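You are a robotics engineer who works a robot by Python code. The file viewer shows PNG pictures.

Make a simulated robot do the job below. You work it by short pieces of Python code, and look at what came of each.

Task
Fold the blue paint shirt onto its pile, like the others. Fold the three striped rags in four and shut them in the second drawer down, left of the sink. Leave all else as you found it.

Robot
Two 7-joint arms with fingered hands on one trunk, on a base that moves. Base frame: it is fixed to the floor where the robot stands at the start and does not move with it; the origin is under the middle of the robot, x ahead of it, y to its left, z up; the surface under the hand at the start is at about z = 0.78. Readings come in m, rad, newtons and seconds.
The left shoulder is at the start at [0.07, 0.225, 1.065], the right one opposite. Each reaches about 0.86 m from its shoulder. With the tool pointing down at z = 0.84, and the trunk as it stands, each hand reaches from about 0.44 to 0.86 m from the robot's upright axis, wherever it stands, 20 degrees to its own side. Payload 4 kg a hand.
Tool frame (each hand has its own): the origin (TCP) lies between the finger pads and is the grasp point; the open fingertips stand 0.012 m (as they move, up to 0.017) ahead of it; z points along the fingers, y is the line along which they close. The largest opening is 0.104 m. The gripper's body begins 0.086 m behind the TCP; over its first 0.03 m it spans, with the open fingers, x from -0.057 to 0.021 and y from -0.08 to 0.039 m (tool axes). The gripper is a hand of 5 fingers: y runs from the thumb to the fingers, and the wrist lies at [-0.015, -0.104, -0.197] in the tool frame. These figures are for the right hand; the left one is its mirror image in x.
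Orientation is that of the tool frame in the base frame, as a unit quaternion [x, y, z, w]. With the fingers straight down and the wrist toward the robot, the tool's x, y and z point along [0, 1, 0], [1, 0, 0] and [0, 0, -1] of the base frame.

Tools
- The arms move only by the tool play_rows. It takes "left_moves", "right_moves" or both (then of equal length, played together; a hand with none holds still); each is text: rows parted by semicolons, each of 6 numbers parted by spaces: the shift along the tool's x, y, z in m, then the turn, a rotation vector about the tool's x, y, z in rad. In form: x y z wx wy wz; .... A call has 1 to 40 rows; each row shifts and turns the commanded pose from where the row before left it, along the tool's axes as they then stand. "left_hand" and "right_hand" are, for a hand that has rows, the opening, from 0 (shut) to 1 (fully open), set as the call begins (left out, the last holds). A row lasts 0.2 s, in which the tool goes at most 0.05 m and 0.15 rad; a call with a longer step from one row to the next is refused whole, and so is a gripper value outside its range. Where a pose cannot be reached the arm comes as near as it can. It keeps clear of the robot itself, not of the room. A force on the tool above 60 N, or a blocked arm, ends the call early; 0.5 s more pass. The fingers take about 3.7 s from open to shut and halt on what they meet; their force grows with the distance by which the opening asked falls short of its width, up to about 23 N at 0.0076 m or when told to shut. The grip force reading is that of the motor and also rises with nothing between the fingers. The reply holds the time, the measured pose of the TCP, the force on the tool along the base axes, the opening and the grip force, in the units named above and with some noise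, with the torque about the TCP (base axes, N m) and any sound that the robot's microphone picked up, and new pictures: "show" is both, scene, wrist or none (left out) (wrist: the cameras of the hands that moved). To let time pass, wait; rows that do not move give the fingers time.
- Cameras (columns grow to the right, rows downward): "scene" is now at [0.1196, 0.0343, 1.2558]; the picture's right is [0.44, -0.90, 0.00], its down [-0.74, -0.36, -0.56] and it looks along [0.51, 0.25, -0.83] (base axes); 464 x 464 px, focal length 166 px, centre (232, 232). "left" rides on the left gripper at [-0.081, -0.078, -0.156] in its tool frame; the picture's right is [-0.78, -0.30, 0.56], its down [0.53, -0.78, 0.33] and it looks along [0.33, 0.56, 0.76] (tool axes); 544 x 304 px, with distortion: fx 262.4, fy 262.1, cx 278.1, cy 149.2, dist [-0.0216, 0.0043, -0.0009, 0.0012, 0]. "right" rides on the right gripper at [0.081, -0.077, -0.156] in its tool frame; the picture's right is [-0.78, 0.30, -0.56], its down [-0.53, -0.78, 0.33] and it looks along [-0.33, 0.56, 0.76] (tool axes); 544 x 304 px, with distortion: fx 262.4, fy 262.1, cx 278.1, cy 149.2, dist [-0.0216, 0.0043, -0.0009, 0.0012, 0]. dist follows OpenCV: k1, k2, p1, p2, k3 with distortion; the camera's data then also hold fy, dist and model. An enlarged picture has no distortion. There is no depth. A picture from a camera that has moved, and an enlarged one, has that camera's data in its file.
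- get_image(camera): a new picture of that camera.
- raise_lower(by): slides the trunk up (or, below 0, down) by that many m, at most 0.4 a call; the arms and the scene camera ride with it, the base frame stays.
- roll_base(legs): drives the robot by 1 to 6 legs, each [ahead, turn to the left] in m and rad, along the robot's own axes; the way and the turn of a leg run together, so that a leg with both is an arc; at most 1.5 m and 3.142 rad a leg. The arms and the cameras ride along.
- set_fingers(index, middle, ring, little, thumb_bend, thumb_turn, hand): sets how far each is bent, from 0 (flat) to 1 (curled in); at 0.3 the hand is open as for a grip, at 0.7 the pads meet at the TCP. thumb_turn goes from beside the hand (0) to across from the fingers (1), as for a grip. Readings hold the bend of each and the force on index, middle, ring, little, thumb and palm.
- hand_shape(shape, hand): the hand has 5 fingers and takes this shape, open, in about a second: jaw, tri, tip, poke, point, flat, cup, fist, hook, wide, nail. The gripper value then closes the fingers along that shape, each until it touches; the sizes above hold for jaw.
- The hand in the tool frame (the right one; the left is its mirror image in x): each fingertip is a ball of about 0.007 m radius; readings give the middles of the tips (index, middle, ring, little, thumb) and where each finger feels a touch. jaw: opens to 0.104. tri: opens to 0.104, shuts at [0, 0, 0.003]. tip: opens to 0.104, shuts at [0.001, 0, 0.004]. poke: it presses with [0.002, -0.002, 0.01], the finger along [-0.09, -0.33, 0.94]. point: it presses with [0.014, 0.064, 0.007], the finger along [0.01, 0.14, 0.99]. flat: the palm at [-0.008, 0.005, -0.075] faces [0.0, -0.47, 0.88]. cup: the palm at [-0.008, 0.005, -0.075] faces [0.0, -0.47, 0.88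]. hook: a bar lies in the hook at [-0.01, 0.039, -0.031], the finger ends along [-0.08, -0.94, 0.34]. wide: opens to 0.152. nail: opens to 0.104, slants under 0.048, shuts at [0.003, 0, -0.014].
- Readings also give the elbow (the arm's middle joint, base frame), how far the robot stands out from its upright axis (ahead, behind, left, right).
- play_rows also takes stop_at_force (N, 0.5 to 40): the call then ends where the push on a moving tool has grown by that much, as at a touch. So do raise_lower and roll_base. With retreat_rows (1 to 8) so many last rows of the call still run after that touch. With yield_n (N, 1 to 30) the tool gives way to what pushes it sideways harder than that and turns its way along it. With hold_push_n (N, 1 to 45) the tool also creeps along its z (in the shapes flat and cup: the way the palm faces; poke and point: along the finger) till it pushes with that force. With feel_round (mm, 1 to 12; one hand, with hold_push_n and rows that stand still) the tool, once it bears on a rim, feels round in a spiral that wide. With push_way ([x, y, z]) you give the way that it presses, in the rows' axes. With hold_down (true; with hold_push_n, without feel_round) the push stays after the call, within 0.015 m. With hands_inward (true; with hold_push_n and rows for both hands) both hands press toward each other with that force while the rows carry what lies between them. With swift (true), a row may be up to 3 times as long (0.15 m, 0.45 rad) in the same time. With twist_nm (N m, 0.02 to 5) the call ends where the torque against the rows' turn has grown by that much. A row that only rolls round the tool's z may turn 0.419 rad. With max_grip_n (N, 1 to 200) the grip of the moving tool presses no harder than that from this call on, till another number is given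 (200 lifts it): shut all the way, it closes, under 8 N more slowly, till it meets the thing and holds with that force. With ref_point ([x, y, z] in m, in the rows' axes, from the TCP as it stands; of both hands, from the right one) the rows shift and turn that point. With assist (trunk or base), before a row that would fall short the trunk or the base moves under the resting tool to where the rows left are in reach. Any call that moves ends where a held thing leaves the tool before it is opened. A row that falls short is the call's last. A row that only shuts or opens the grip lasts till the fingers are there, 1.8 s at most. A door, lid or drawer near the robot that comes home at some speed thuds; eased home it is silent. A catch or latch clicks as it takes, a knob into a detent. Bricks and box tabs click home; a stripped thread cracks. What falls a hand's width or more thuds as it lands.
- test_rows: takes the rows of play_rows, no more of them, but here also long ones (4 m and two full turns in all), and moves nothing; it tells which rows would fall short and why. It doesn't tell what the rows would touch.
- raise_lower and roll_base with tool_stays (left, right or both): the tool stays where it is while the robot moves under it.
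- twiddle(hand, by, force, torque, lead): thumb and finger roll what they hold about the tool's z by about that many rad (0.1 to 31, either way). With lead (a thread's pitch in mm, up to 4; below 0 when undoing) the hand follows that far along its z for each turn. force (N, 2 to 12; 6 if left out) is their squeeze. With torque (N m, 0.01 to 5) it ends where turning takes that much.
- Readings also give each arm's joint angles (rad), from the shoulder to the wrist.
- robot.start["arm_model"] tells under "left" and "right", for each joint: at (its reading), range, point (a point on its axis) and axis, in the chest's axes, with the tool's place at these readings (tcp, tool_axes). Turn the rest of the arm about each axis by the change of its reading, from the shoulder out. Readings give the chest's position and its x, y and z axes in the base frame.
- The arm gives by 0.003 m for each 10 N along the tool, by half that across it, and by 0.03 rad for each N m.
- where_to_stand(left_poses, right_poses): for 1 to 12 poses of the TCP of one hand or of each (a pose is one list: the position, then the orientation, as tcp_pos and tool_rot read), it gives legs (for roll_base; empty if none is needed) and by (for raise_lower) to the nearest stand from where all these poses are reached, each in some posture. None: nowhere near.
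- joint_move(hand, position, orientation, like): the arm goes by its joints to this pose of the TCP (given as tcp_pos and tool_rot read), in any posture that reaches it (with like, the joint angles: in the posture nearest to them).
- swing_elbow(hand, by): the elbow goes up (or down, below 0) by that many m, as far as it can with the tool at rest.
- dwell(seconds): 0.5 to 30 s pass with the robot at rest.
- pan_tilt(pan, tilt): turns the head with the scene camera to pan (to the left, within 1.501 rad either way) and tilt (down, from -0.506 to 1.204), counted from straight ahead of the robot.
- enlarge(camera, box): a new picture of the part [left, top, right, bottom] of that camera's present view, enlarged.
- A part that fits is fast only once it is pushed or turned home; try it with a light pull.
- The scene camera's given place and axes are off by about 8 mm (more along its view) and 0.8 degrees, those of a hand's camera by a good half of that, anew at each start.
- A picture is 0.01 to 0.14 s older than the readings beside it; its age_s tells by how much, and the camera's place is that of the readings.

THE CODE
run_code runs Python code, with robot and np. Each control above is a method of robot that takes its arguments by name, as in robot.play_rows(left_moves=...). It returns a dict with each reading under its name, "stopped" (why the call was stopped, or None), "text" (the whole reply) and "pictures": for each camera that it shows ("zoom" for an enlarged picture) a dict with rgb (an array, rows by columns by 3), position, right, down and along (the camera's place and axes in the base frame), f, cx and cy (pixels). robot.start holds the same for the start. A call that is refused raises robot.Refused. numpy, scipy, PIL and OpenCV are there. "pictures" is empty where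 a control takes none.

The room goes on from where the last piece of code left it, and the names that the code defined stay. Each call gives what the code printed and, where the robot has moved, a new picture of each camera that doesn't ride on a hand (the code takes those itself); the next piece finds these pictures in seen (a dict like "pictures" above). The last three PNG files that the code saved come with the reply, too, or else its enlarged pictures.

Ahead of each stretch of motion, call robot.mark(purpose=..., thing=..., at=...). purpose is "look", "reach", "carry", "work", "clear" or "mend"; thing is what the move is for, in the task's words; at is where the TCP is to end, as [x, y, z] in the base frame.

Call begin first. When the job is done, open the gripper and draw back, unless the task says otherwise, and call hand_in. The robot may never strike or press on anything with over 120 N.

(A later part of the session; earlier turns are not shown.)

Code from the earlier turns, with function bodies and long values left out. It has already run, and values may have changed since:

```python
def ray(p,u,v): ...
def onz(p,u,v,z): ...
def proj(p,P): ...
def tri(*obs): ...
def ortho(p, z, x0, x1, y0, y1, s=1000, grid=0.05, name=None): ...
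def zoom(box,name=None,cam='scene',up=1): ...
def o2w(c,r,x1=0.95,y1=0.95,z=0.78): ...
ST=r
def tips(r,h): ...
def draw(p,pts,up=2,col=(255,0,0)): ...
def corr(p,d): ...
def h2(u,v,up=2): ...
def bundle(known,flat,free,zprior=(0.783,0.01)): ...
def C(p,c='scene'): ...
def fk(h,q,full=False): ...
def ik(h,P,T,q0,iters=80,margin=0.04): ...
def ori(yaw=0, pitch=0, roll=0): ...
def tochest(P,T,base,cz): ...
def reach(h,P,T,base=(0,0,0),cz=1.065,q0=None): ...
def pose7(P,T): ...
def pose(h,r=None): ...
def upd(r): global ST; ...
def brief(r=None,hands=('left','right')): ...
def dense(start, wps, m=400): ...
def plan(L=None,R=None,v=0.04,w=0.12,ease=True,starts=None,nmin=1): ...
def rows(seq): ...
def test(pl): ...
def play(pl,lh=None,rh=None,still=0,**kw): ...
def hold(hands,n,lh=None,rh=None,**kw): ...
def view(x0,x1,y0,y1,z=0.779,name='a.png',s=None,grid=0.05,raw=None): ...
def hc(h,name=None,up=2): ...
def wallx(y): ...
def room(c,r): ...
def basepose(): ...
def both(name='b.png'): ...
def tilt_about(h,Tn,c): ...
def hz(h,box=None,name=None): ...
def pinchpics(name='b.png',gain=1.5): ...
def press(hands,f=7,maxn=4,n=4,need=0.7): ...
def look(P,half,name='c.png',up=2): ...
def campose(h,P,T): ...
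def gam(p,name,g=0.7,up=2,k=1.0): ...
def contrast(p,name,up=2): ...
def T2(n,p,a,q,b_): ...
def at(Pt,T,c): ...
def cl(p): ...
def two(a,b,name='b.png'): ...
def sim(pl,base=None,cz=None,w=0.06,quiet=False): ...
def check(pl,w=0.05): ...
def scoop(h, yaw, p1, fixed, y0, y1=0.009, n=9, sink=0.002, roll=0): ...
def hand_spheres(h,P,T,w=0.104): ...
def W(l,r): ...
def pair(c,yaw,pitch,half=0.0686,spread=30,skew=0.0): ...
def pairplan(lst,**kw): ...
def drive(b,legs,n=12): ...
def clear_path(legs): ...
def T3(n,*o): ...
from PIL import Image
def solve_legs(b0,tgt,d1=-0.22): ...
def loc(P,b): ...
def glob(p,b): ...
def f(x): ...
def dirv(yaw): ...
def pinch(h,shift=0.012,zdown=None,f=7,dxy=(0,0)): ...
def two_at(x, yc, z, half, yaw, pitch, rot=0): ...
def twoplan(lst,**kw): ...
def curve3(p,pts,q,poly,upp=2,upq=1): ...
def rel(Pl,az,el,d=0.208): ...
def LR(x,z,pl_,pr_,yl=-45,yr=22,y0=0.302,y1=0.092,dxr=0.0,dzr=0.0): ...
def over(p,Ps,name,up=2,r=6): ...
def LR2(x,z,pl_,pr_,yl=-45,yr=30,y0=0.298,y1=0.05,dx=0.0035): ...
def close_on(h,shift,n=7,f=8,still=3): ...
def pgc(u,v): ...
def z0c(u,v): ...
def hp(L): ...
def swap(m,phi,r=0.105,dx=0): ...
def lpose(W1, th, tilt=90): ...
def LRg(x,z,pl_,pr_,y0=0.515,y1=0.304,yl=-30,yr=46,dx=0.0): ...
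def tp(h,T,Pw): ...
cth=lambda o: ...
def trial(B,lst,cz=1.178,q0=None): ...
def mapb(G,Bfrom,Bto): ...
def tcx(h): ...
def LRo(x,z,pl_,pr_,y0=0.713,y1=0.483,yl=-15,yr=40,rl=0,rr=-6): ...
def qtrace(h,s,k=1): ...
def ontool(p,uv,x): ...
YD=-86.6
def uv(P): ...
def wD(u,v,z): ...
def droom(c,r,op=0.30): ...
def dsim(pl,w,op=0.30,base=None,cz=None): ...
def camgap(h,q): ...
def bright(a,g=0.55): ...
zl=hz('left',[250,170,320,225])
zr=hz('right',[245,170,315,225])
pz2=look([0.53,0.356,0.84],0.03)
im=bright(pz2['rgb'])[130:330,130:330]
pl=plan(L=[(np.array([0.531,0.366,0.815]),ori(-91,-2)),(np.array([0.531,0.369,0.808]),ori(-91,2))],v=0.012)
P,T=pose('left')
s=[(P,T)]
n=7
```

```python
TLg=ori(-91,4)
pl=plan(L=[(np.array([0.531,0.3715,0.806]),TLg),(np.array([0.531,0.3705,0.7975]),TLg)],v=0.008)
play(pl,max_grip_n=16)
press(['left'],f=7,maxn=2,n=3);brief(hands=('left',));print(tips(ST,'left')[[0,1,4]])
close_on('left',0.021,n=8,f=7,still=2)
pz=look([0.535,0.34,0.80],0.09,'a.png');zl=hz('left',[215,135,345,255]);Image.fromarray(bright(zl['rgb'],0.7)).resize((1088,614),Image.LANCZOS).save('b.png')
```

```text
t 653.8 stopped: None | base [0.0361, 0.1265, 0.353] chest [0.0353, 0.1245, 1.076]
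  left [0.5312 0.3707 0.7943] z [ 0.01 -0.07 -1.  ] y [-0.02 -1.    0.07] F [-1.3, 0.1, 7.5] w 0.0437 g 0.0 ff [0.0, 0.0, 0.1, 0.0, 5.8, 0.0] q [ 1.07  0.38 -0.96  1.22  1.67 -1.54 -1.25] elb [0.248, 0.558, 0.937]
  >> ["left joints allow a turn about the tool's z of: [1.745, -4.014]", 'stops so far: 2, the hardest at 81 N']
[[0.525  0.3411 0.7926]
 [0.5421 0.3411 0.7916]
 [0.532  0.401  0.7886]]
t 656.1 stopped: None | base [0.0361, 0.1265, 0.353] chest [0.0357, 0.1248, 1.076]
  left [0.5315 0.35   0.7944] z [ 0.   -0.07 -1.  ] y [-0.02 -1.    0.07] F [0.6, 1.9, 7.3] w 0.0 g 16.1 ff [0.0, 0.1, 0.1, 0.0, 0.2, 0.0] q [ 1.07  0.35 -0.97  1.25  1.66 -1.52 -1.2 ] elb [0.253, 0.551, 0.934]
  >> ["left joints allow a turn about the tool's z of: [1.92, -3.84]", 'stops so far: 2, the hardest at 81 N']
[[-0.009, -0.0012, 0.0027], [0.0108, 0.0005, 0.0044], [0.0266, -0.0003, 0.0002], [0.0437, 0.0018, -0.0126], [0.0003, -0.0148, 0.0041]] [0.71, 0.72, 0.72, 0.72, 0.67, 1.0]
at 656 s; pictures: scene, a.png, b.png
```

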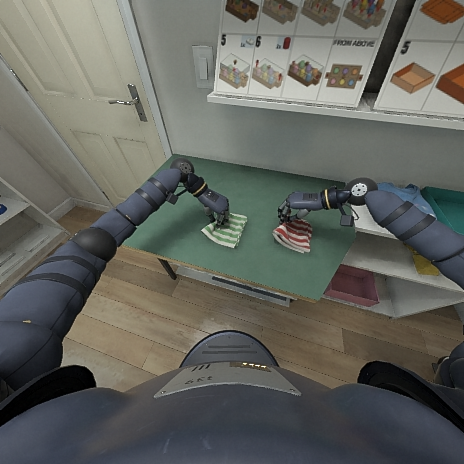

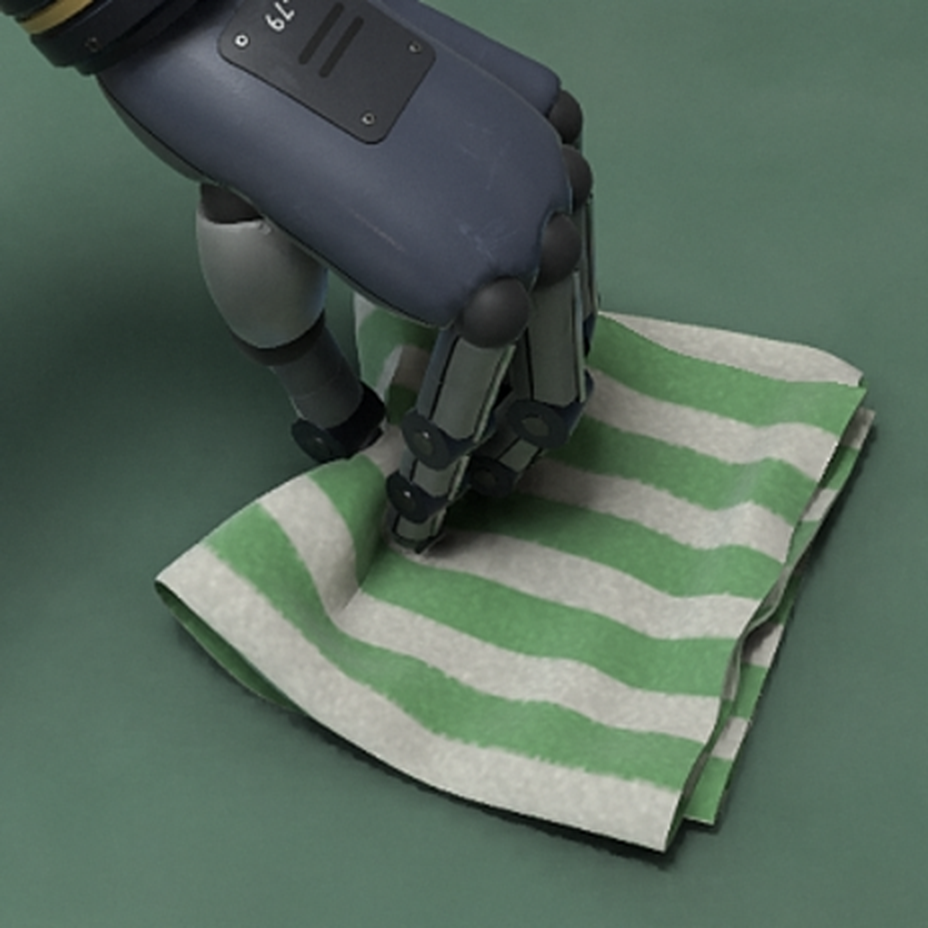

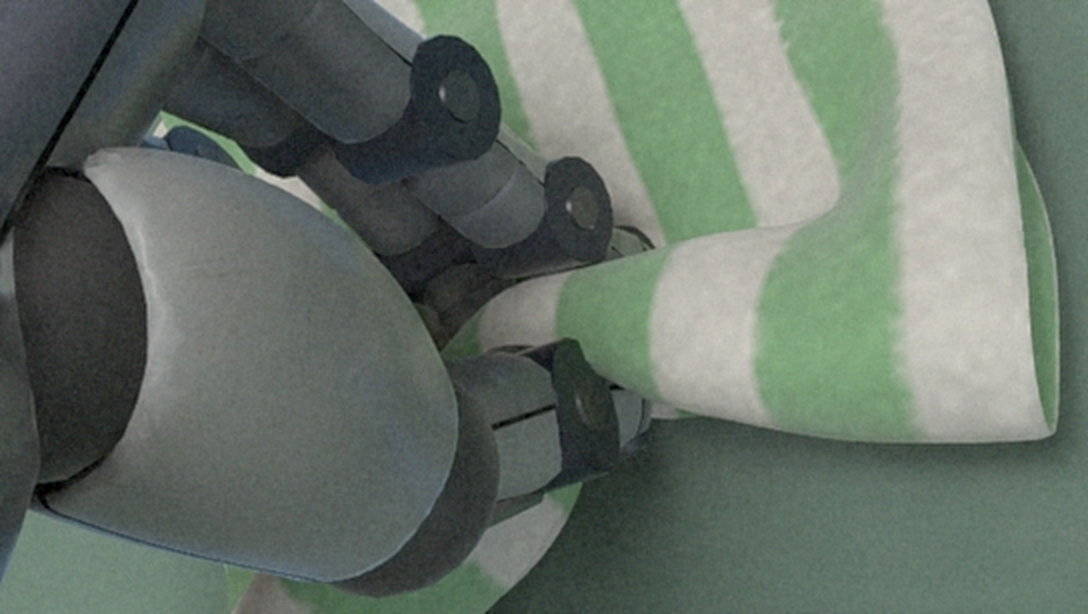

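```python
L=[(np.array([0.531,0.340,0.83]),ori(-91,3)),(np.array([0.526,0.305,0.89]),ori(-86,4)),(np.array([0.515,0.295,0.97]),ori(-72,8))]
R=[(np.array([0.595,0.112,0.86]),ori(89,15)),(np.array([0.592,0.08,0.91]),ori(86,12)),(np.array([0.58,0.055,0.98]),ori(76,12))]
pl=plan(L=L,R=R,v=0.017)
if check(pl,w=W(0.01,0.01)):
    robot.mark(purpose='carry',thing='green and red striped rags',at=[0.55,0.175,0.975])
    play(pl,still=2);brief()
    pz=look([0.55,0.175,0.90],0.22,'a.png');ql,qr=both('c.png')
    zl=hz('left',[235,160,335,235]);zr=hz('right',[245,170,315,225])
    Image.fromarray(bright(np.vstack([zl['rgb'],zr['rgb']]),0.65)).resize((1088,1228),Image.LANCZOS).save('d.png')
```

```text
left err 0.0002 at 13/13 {'wall': (0.386, 0, 11), 'shelf': (0.191, 4, 11), 'tips': (-0.0, 0, 3), 'table': (0.038, 0, 4)} q end [ 1.25  0.39 -0.86  1.59  1.65 -1.46 -0.51]
right err 0.0003 at 6/13 {'wall': (0.341, 3, 7), 'shelf': (0.152, 11, 7), 'tips': (0.039, 0, 3), 'table': (0.08, 0, 8)} q end [ 1.16  1.29 -0.84  1.97  1.88 -1.1  -0.36]
hands apart 0.142 at row 6 (5,4)
13 rows: ['every row is in reach']
t 659.4 stopped: None | base [0.0361, 0.1265, 0.353] chest [0.0361, 0.1248, 1.0749]
  left [0.5146 0.2947 0.9674] z [ 0.04 -0.14 -0.99] y [ 0.3  -0.94  0.14] F [-0.2, -0.9, 0.0] w 0.0 g 15.9 ff [0.1, 0.0, 0.0, 0.0, 0.0, 0.0] q [ 1.24  0.39 -0.85  1.6   1.66 -1.46 -0.52] elb [0.265, 0.568, 0.987]
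  right [0.5799 0.0555 0.9804] z [ 0.05  0.2  -0.98] y [0.24 0.95 0.2 ] F [1.3, -1.4, 1.1] w 0.0 g 23.2 ff [0.0, 0.1, 0.0, 0.0, 0.0, 0.1] q [ 1.18  1.29 -0.86  1.96  1.88 -1.11 -0.35] elb [0.384, -0.32, 1.047]
  >> ["left joints allow a turn about the tool's z of: [2.269, -3.84]", "right joints allow a turn about the tool's z of: [3.316, -2.793]", 'stops so far: 2, the hardest at 81 N']
at 661 s; pictures: scene, a.png, c.png, d.png
```

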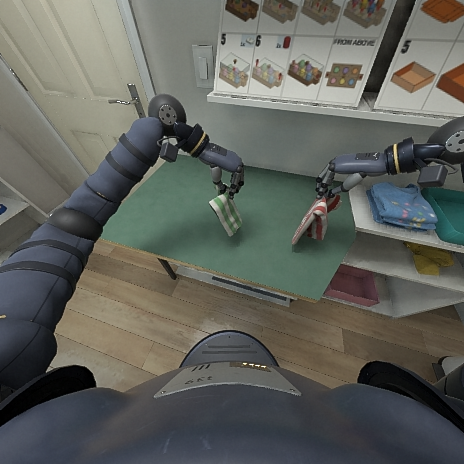

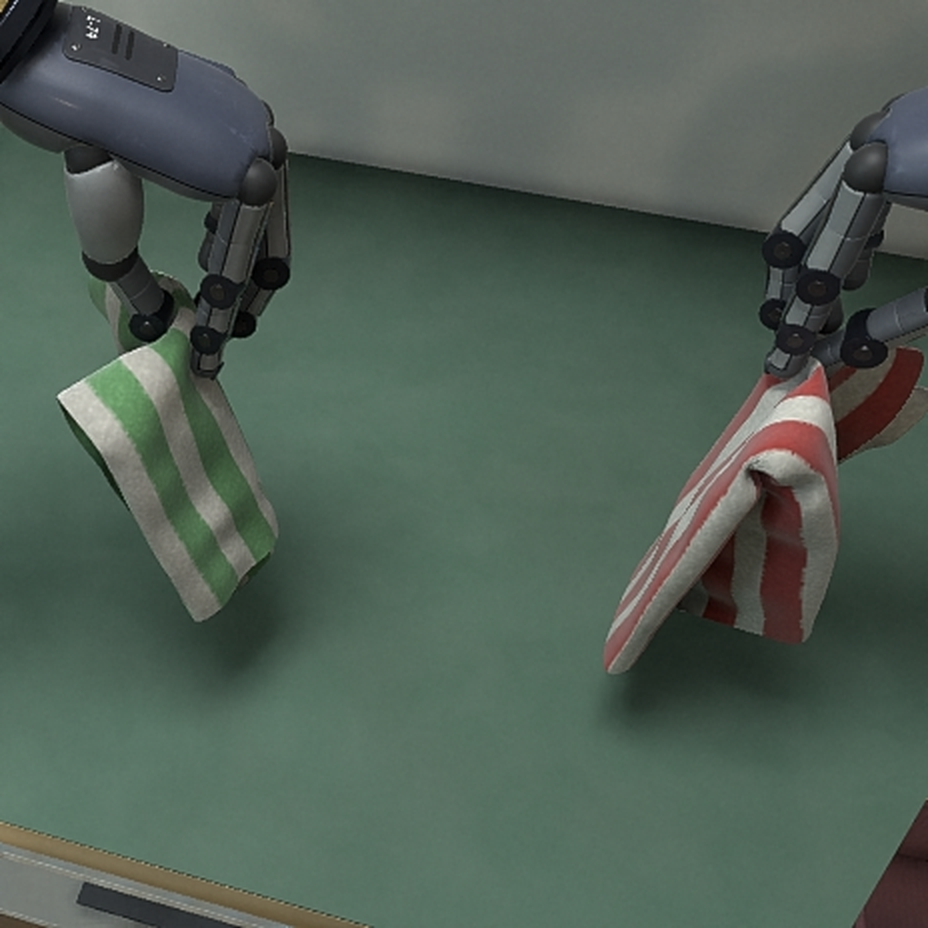

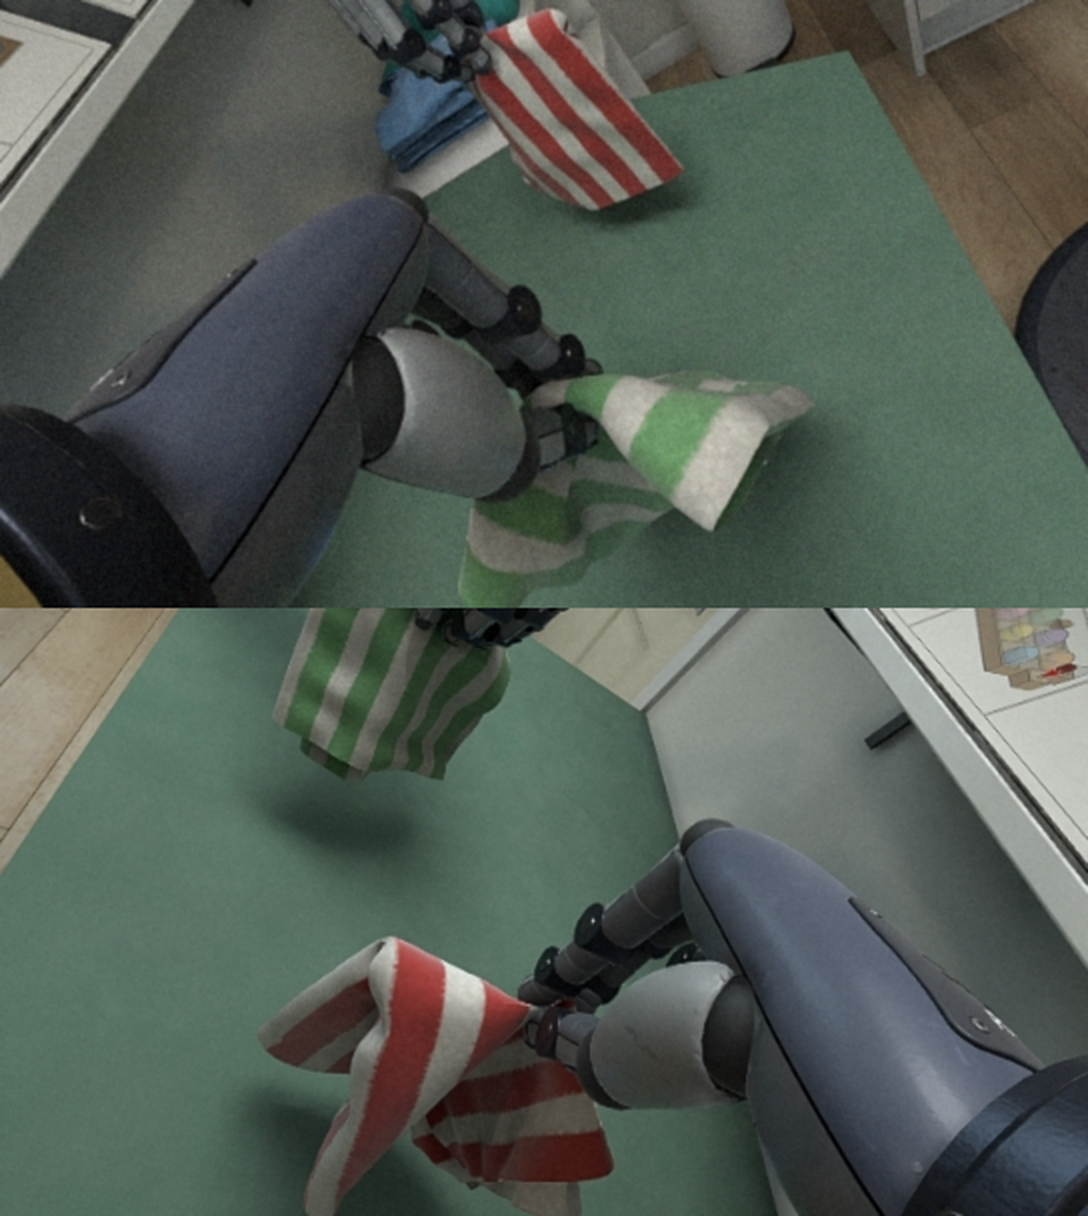

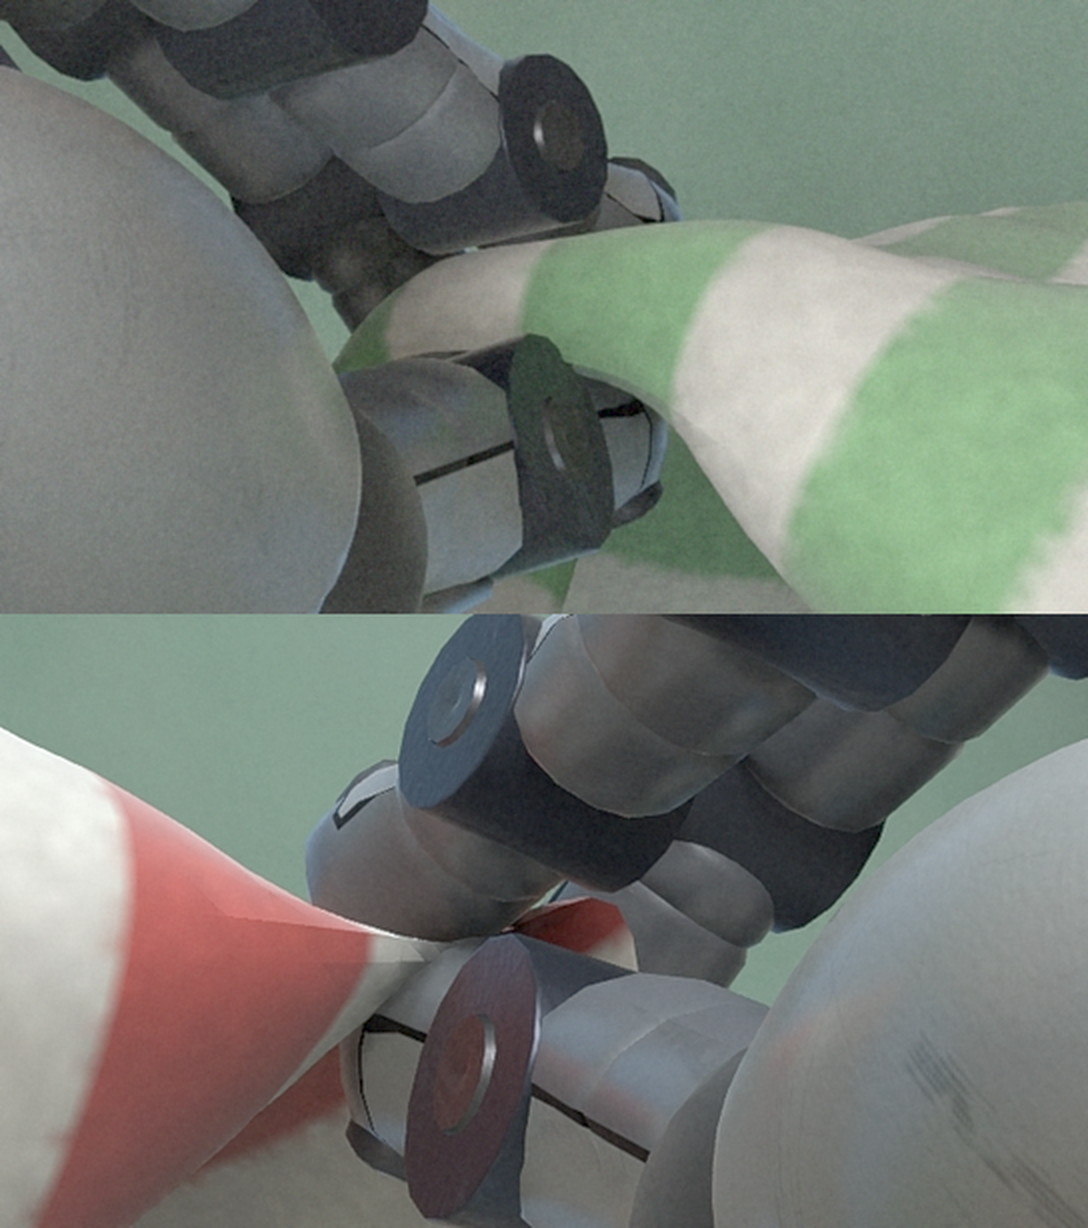

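```python
Bn=np.array(basepose());legs3=[[-0.27,0.0],[0.0,np.radians(YD)-Bn[2]]];S1=drive(Bn,legs3)[-1];print(S1)
eR=mapb((wD(-0.172,-0.215,0.975),ori(YD,-22)),S1,Bn);eL=mapb((wD(0.165,-0.20,0.965),ori(YD,14)),S1,Bn);print(eR[0],eL[0])
pl=plan(L=[eL],R=[eR],v=0.022,w=0.10)
qtrace('right',pl['right'],4);qtrace('left',pl['left'],4)
if check(pl,w=W(0.01,0.01)):
    play(pl,still=2);brief()
    pz=look(eR[0]-[0,0,0.07],0.14,'a.png');ql,qr=both('c.png')
```

```text
[-0.217   0.0309 -1.5115]
[0.5951 0.1875 0.975 ] [0.4919 0.5087 0.965 ]
0 [0.58  0.056 0.98 ] 0.0 [ 1.18  1.29 -0.86  1.96  1.87 -1.11 -0.34]
4 [0.583 0.083 0.979] 0.0 [ 1.29  1.16 -0.93  1.98  1.64 -1.23  0.05]
8 [0.587 0.115 0.978] 0.0 [ 1.4   0.98 -1.02  1.94  1.47 -1.42  0.41]
12 [0.59  0.146 0.977] 0.0 [ 1.49  0.8  -1.11  1.83  1.38 -1.6   0.69]
16 [0.594 0.178 0.975] 0.0 [ 1.56  0.62 -1.18  1.66  1.36 -1.76  0.91]
18 [0.595 0.188 0.975] 0.0 [ 1.58  0.57 -1.2   1.6   1.36 -1.8   0.96]
0 [0.515 0.295 0.967] 0.0 [ 1.24  0.39 -0.85  1.59  1.66 -1.46 -0.52]
4 [0.51  0.34  0.967] 0.0 [ 1.19  0.56 -0.83  1.79  1.5  -1.35 -0.21]
8 [0.504 0.391 0.966] 0.0 [ 1.15  0.71 -0.81  1.96  1.26 -1.3   0.17]
12 [0.499 0.442 0.966] 0.0 [ 1.12  0.8  -0.8   2.08  1.01 -1.37  0.54]
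16 [0.494 0.493 0.965] 0.0 [ 1.11  0.84 -0.81  2.13  0.78 -1.53  0.86]
18 [0.492 0.509 0.965] 0.0 [ 1.12  0.84 -0.82  2.13  0.72 -1.6   0.94]
left err 0.0002 at 18/18 {'wall': (0.409, 0, 7), 'shelf': (0.204, 0, 7), 'tips': (0.168, 16, 3), 'table': (0.171, 0, 13)} q end [ 1.12  0.84 -0.82  2.13  0.72 -1.6   0.94]
right err 0.0002 at 18/18 {'wall': (0.31, 18, 7), 'shelf': (0.112, 18, 7), 'tips': (0.178, 18, 0), 'table': (0.2, 18, 4)} q end [ 1.58  0.57 -1.2   1.6   1.36 -1.8   0.96]
hands apart 0.139 at row 18 (12,12)
18 rows: ['every row is in reach']
t 665.6 stopped: None | base [0.0361, 0.1265, 0.353] chest [0.036, 0.1249, 1.0756]
  left [0.4911 0.509  0.9664] z [ 0.23  0.09 -0.97] y [0.91 0.34 0.24] F [0.2, -2.8, 0.7] w 0.0 g 16.2 ff [0.1, 0.1, 0.0, 0.0, 0.1, 0.0] q [ 1.12  0.83 -0.82  2.13  0.71 -1.61  0.94] elb [0.144, 0.654, 0.986]
  right [0.5949 0.1878 0.9747] z [-0.35 -0.13 -0.93] y [ 0.87  0.33 -0.37] F [-1.8, 0.6, 0.9] w 0.0 g 23.1 ff [0.1, 0.0, 0.0, 0.0, 0.1, 0.0] q [ 1.56  0.57 -1.18  1.6   1.34 -1.81  0.96] elb [0.506, -0.114, 1.079]
  >> ["left joints allow a turn about the tool's z of: [3.84, -1.92]", "right joints allow a turn about the tool's z of: [1.745, -2.094]", 'stops so far: 2, the hardest at 81 N']
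at 666 s; pictures: scene, a.png, c.png
```

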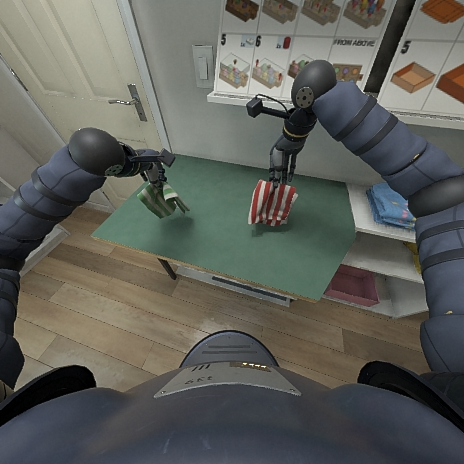

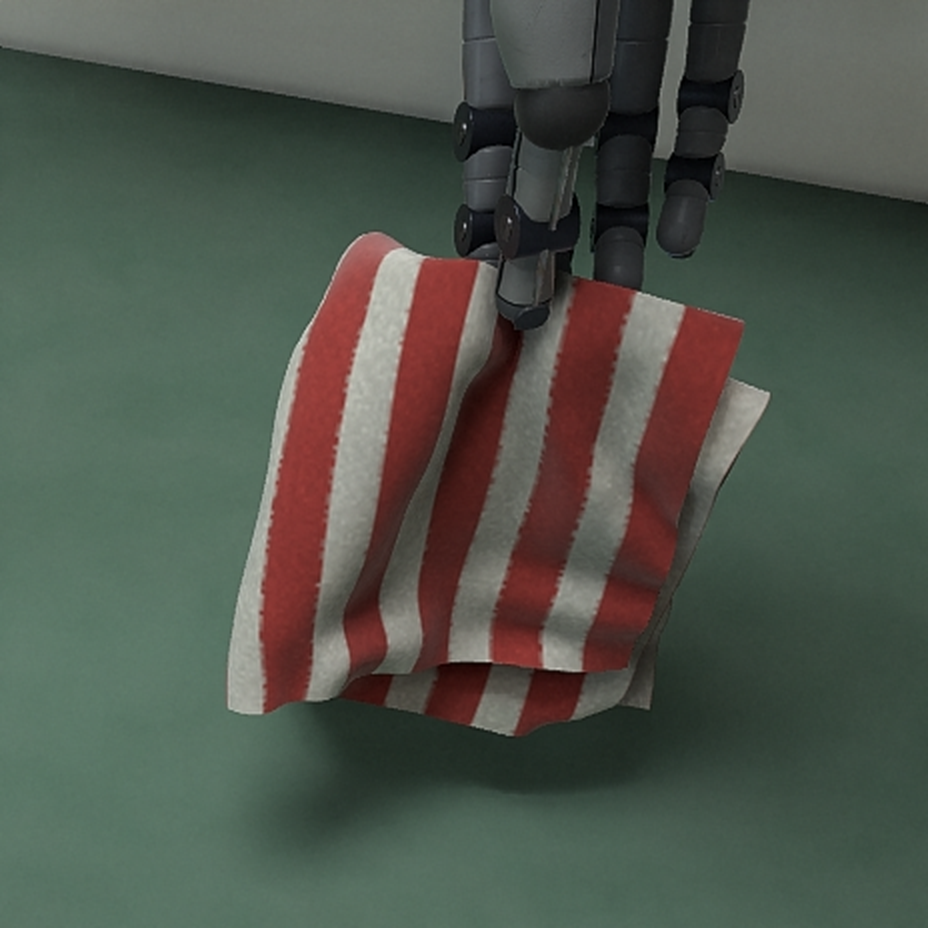

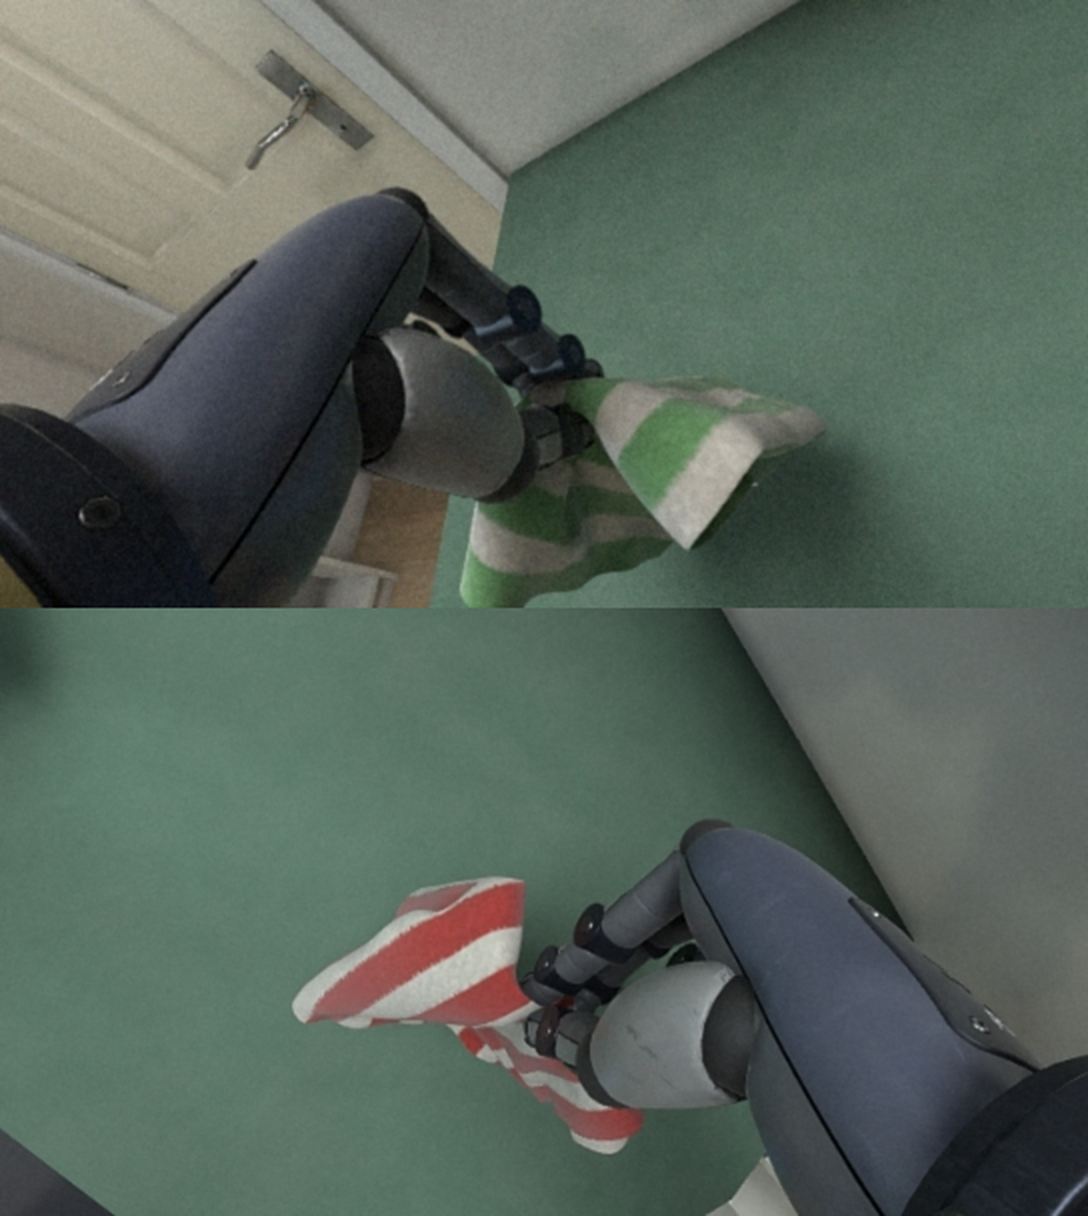

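```python
import inspect
brief()
a,b=both('b.png')
sR=look([0.58,0.19,0.89],0.16,'c.png')
sL=look([0.49,0.51,0.90],0.16,'d.png')
```

```text
t 665.6 stopped: None | base [0.0361, 0.1265, 0.353] chest [0.036, 0.1249, 1.0756]
  left [0.4911 0.509  0.9664] z [ 0.23  0.09 -0.97] y [0.91 0.34 0.24] F [0.2, -2.8, 0.7] w 0.0 g 16.2 ff [0.1, 0.1, 0.0, 0.0, 0.1, 0.0] q [ 1.12  0.83 -0.82  2.13  0.71 -1.61  0.94] elb [0.144, 0.654, 0.986]
  right [0.5949 0.1878 0.9747] z [-0.35 -0.13 -0.93] y [ 0.87  0.33 -0.37] F [-1.8, 0.6, 0.9] w 0.0 g 23.1 ff [0.1, 0.0, 0.0, 0.0, 0.1, 0.0] q [ 1.56  0.57 -1.18  1.6   1.34 -1.81  0.96] elb [0.506, -0.114, 1.079]
  >> ["left joints allow a turn about the tool's z of: [3.84, -1.92]", "right joints allow a turn about the tool's z of: [1.745, -2.094]", 'stops so far: 2, the hardest at 81 N']
at 666 s; pictures: b.png, c.png, d.png
```

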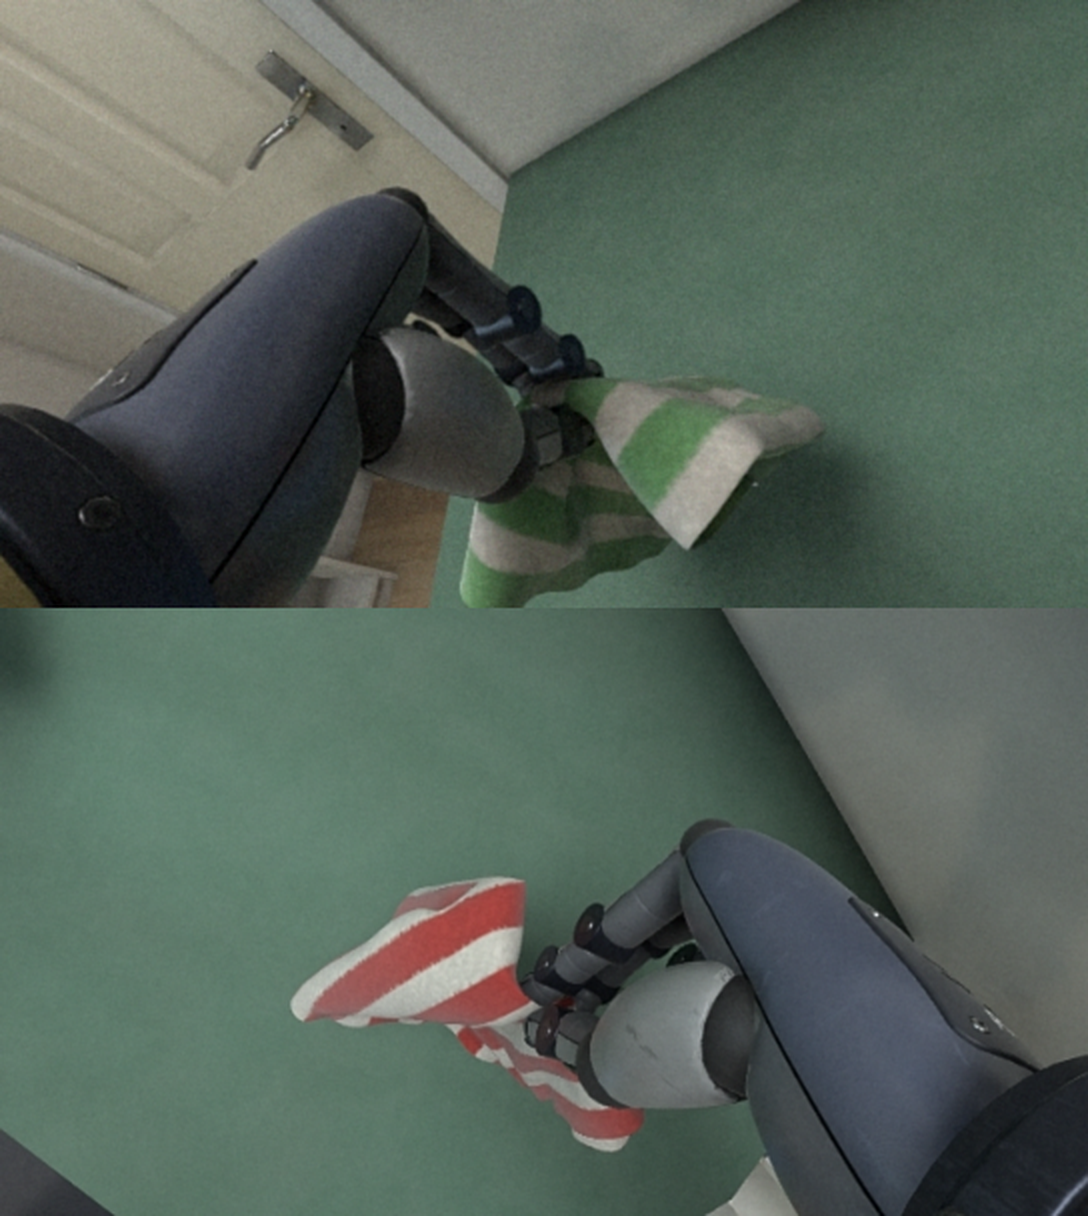

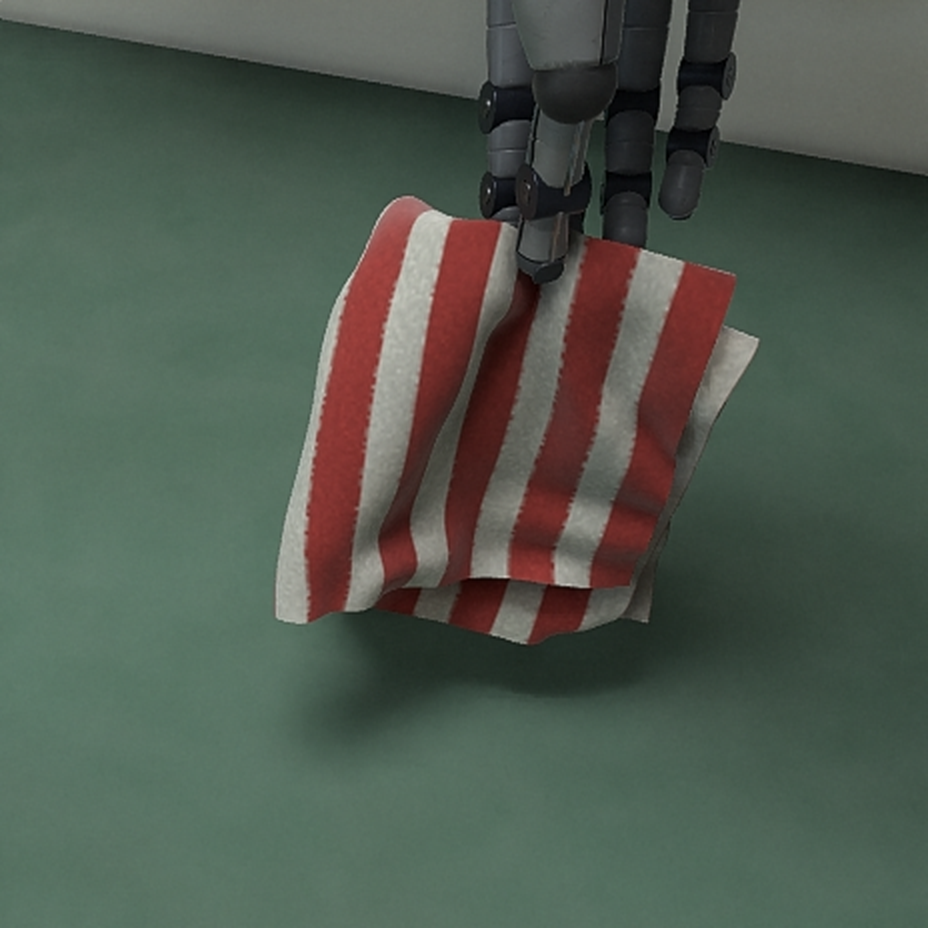

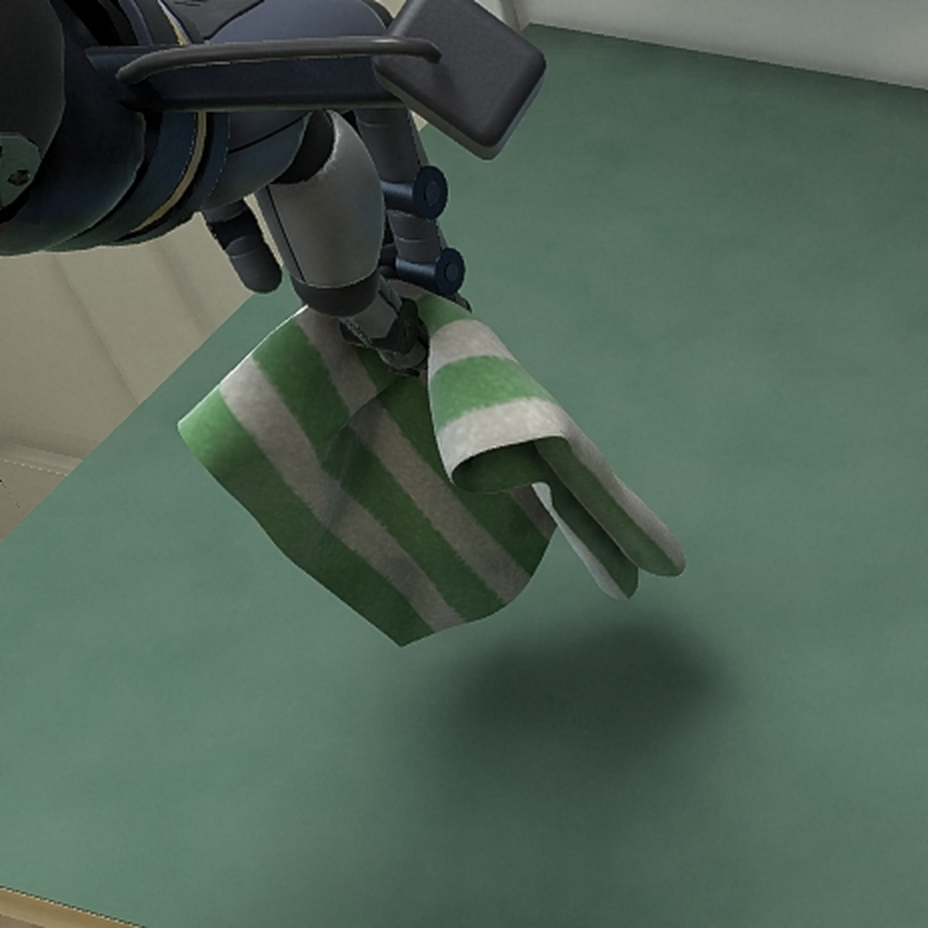

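```python
B0=basepose();print(B0,ST['robot x, y, heading'],ST['stands out'])
legs=[[-0.27,0],[0,np.radians(YD)-0.353]]
tr=drive((0.0361,0.1265,0.353),legs,n=6)
for b_ in tr[6:]:
    print(np.round(b_,3),[ (h,np.round(mapb(pose(h),(0.0361,0.1265,0.353),b_)[0],3)) for h in ('left','right')])
for h in ('left','right'): print(h,uv(mapb(pose(h),(0.0361,0.1265,0.353),tr[-1])[0]))
p=robot.get_image(camera='scene')['pictures']['scene'];Image.fromarray(p['rgb']).resize((928,928),Image.LANCZOS).save('a.png')
```

```text
(0.036, 0.1249, np.float64(0.35521271613541106)) [0.0361, 0.1265, 0.353] [0.62, 0.27, 0.54, 0.46]
[-0.217  0.033  0.353] [('left', array([0.238, 0.416, 0.966])), ('right', array([0.342, 0.094, 0.975]))]
[-0.217  0.033  0.042] [('left', array([0.333, 0.258, 0.966])), ('right', array([ 0.334, -0.079,  0.975]))]
[-0.217  0.033 -0.268] [('left', array([0.375, 0.079, 0.966])), ('right', array([ 0.273, -0.242,  0.975]))]
[-0.217  0.033 -0.579] [('left', array([ 0.361, -0.104,  0.966])), ('right', array([ 0.165, -0.379,  0.975]))]
[-0.217  0.033 -0.89 ] [('left', array([ 0.291, -0.274,  0.966])), ('right', array([ 0.021, -0.476,  0.975]))]
[-0.217  0.033 -1.201] [('left', array([ 0.173, -0.415,  0.966])), ('right', array([-0.146, -0.525,  0.975]))]
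[-0.217  0.033 -1.511] [('left', array([ 0.017, -0.513,  0.966])), ('right', array([-0.32 , -0.519,  0.975]))]
left [ 0.1652 -0.204   0.9664]
right [-0.1721 -0.2176  0.9747]
at 666 s; pictures: a.png
```

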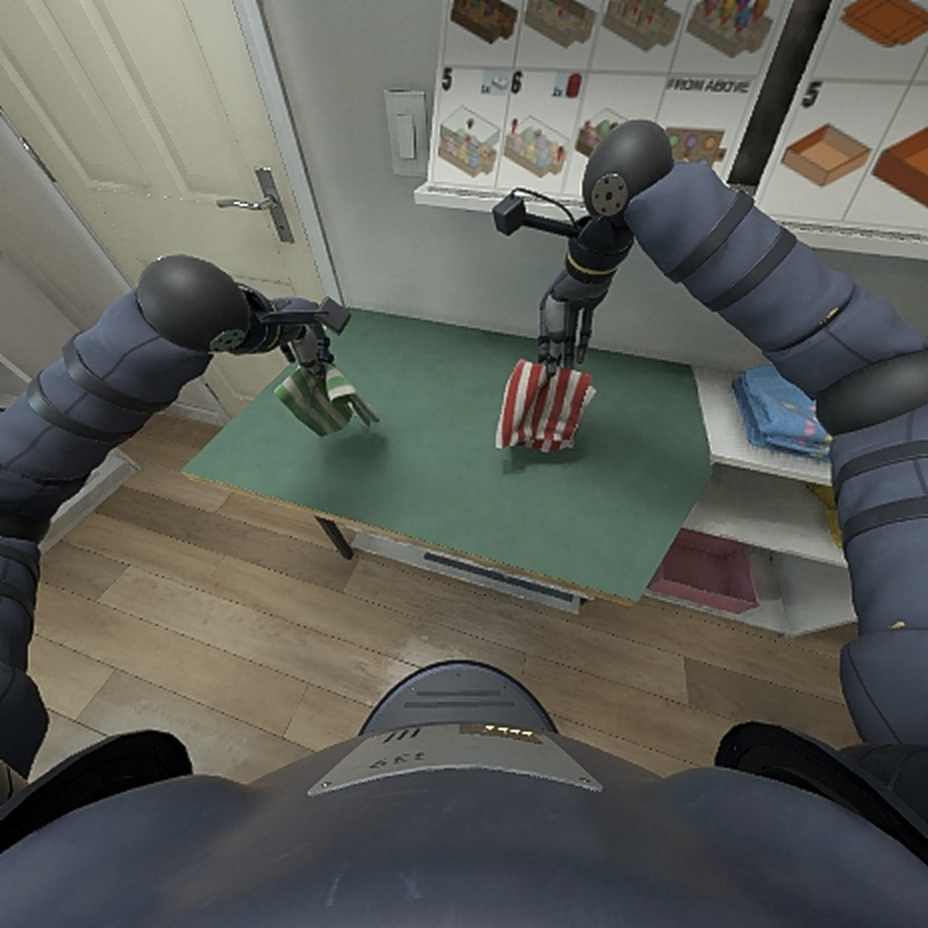

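```python
robot.mark(purpose="carry",thing="the red and green striped rags",at=[-0.32,-0.519,0.975])
r=upd(robot.roll_base(legs=legs));brief()
p=robot.get_image(camera='scene')['pictures']['scene'];Image.fromarray(p['rgb']).resize((928,928),Image.LANCZOS).save('a.png')
a,b=both('b.png')
for h in ('left','right'): print(h,uv(pose(h)[0]))
```

```text
t 672.9 stopped: None | base [-0.218, 0.0319, -1.506] chest [-0.2165, 0.0306, 1.0756]
  left [ 0.0175 -0.517   0.966 ] z [ 0.02 -0.24 -0.97] y [ 0.06 -0.97  0.24] F [-1.7, 0.3, 0.4] w 0.0 g 15.8 ff [0.0, 0.1, 0.0, 0.0, 0.0, 0.0] q [ 1.12  0.83 -0.82  2.13  0.71 -1.61  0.94] elb [0.258, -0.228, 0.985]
  right [-0.3198 -0.5225  0.9745] z [-0.02  0.37 -0.93] y [ 0.06 -0.93 -0.37] F [-1.1, 1.9, 1.2] w 0.0 g 22.5 ff [0.1, 0.0, 0.0, 0.1, 0.0, 0.1] q [ 1.56  0.57 -1.18  1.6   1.34 -1.81  0.96] elb [-0.582, -0.35, 1.079]
  >> ['stops so far: 2, the hardest at 81 N']
left [ 0.1653 -0.2001  0.966 ]
right [-0.1718 -0.2146  0.9745]
at 673 s; pictures: scene, a.png, b.png
```

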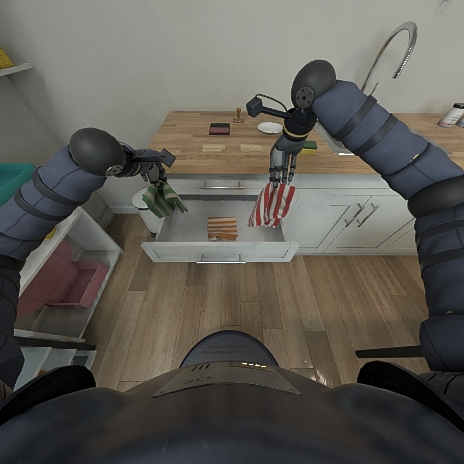

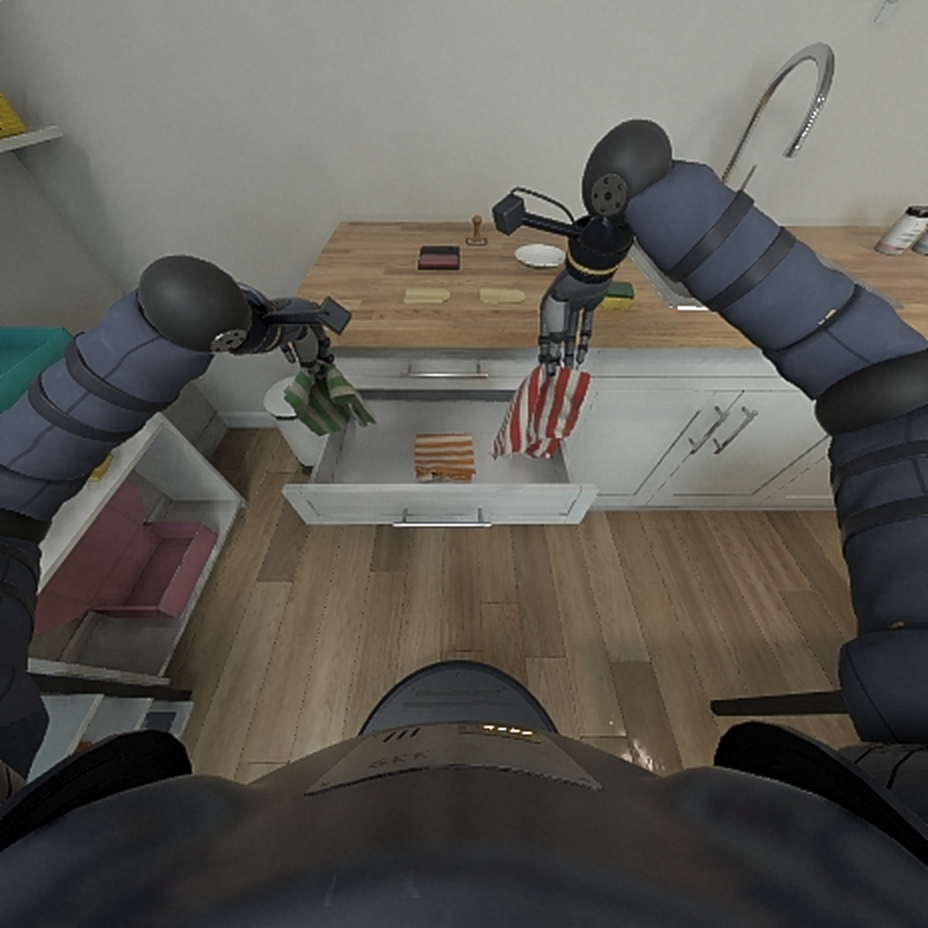

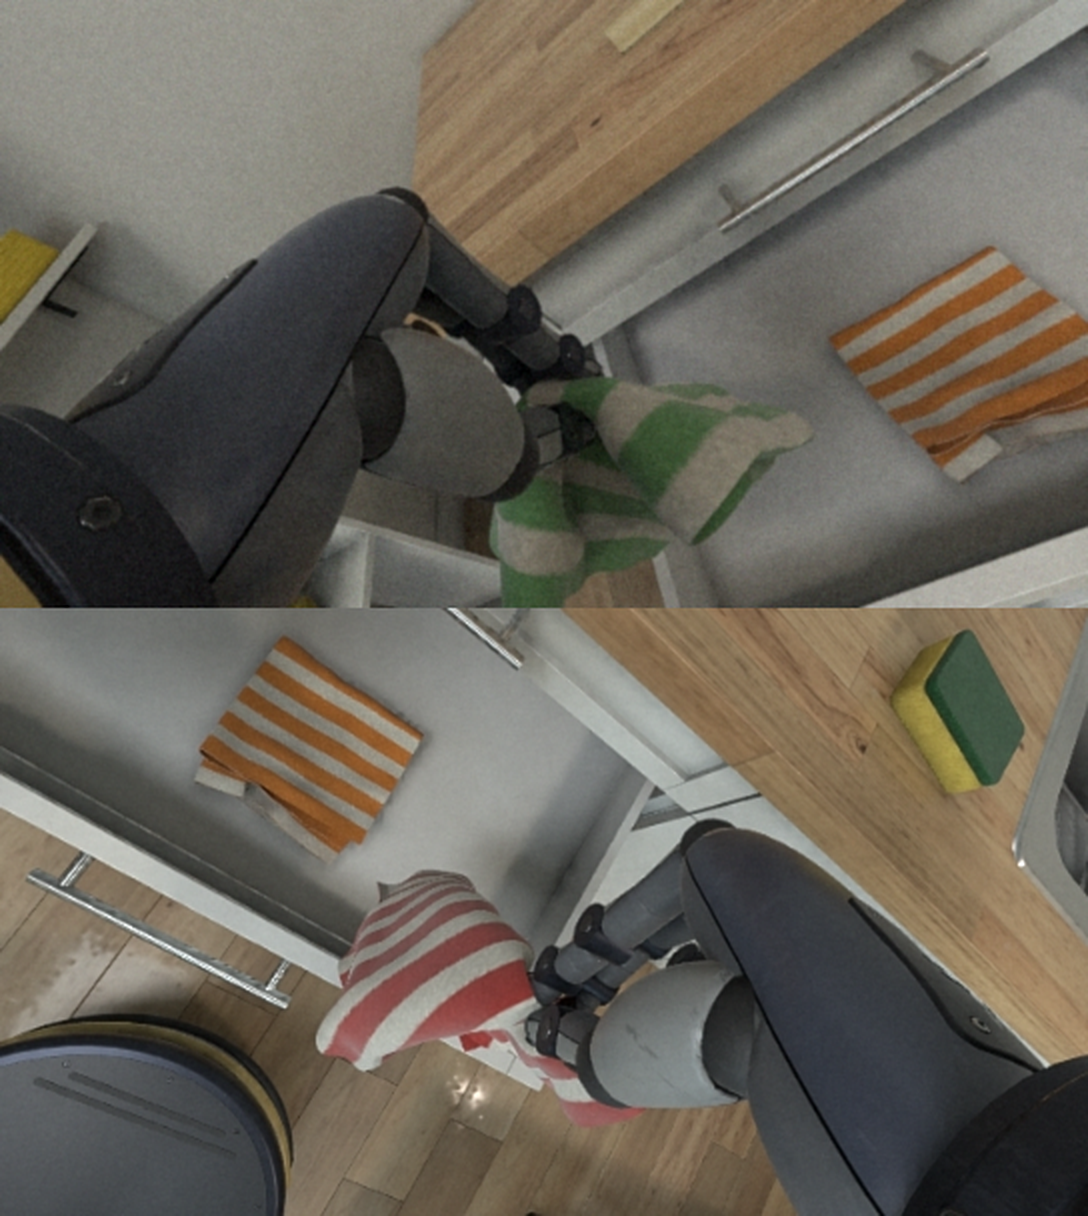

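```python
aL=hc('left');aR=hc('right')
sD=look(wD(0,-0.15,0.70),0.36,'c.png')
sR=look(wD(-0.17,-0.22,0.89),0.16,'d.png')
both('b.png')
for n,P in (('barL',wD(0.1,-0.305,0.653)),('barR',wD(-0.1,-0.305,0.653)),('bar1L',wD(0.1,0,0.795)),('bar1R',wD(-0.1,0,0.795)),('panelL',wD(0.315,-0.272,0.728)),('panelR',wD(-0.315,-0.272,0.728))):
    print(n,[np.round(proj(c,P)[0]*2+0.5,0) for c in (sD,aL,aR)])
```

```text
barL [array([324., 678.]), array([1053.,  721.]), array([ 22., 271.])]
barR [array([604., 677.]), array([1629.,  596.]), array([282., 402.])]
bar1L [array([343., 246.]), array([721., 230.]), array([ 256., -166.])]
bar1R [array([595., 247.]), array([989.,  52.]), array([520.,  57.])]
panelL [array([ -9., 583.]), array([629., 745.]), array([-549.,  -62.])]
panelR [array([925., 581.]), array([8299., -580.]), array([538., 500.])]
at 675 s; pictures: c.png, d.png, b.png
```

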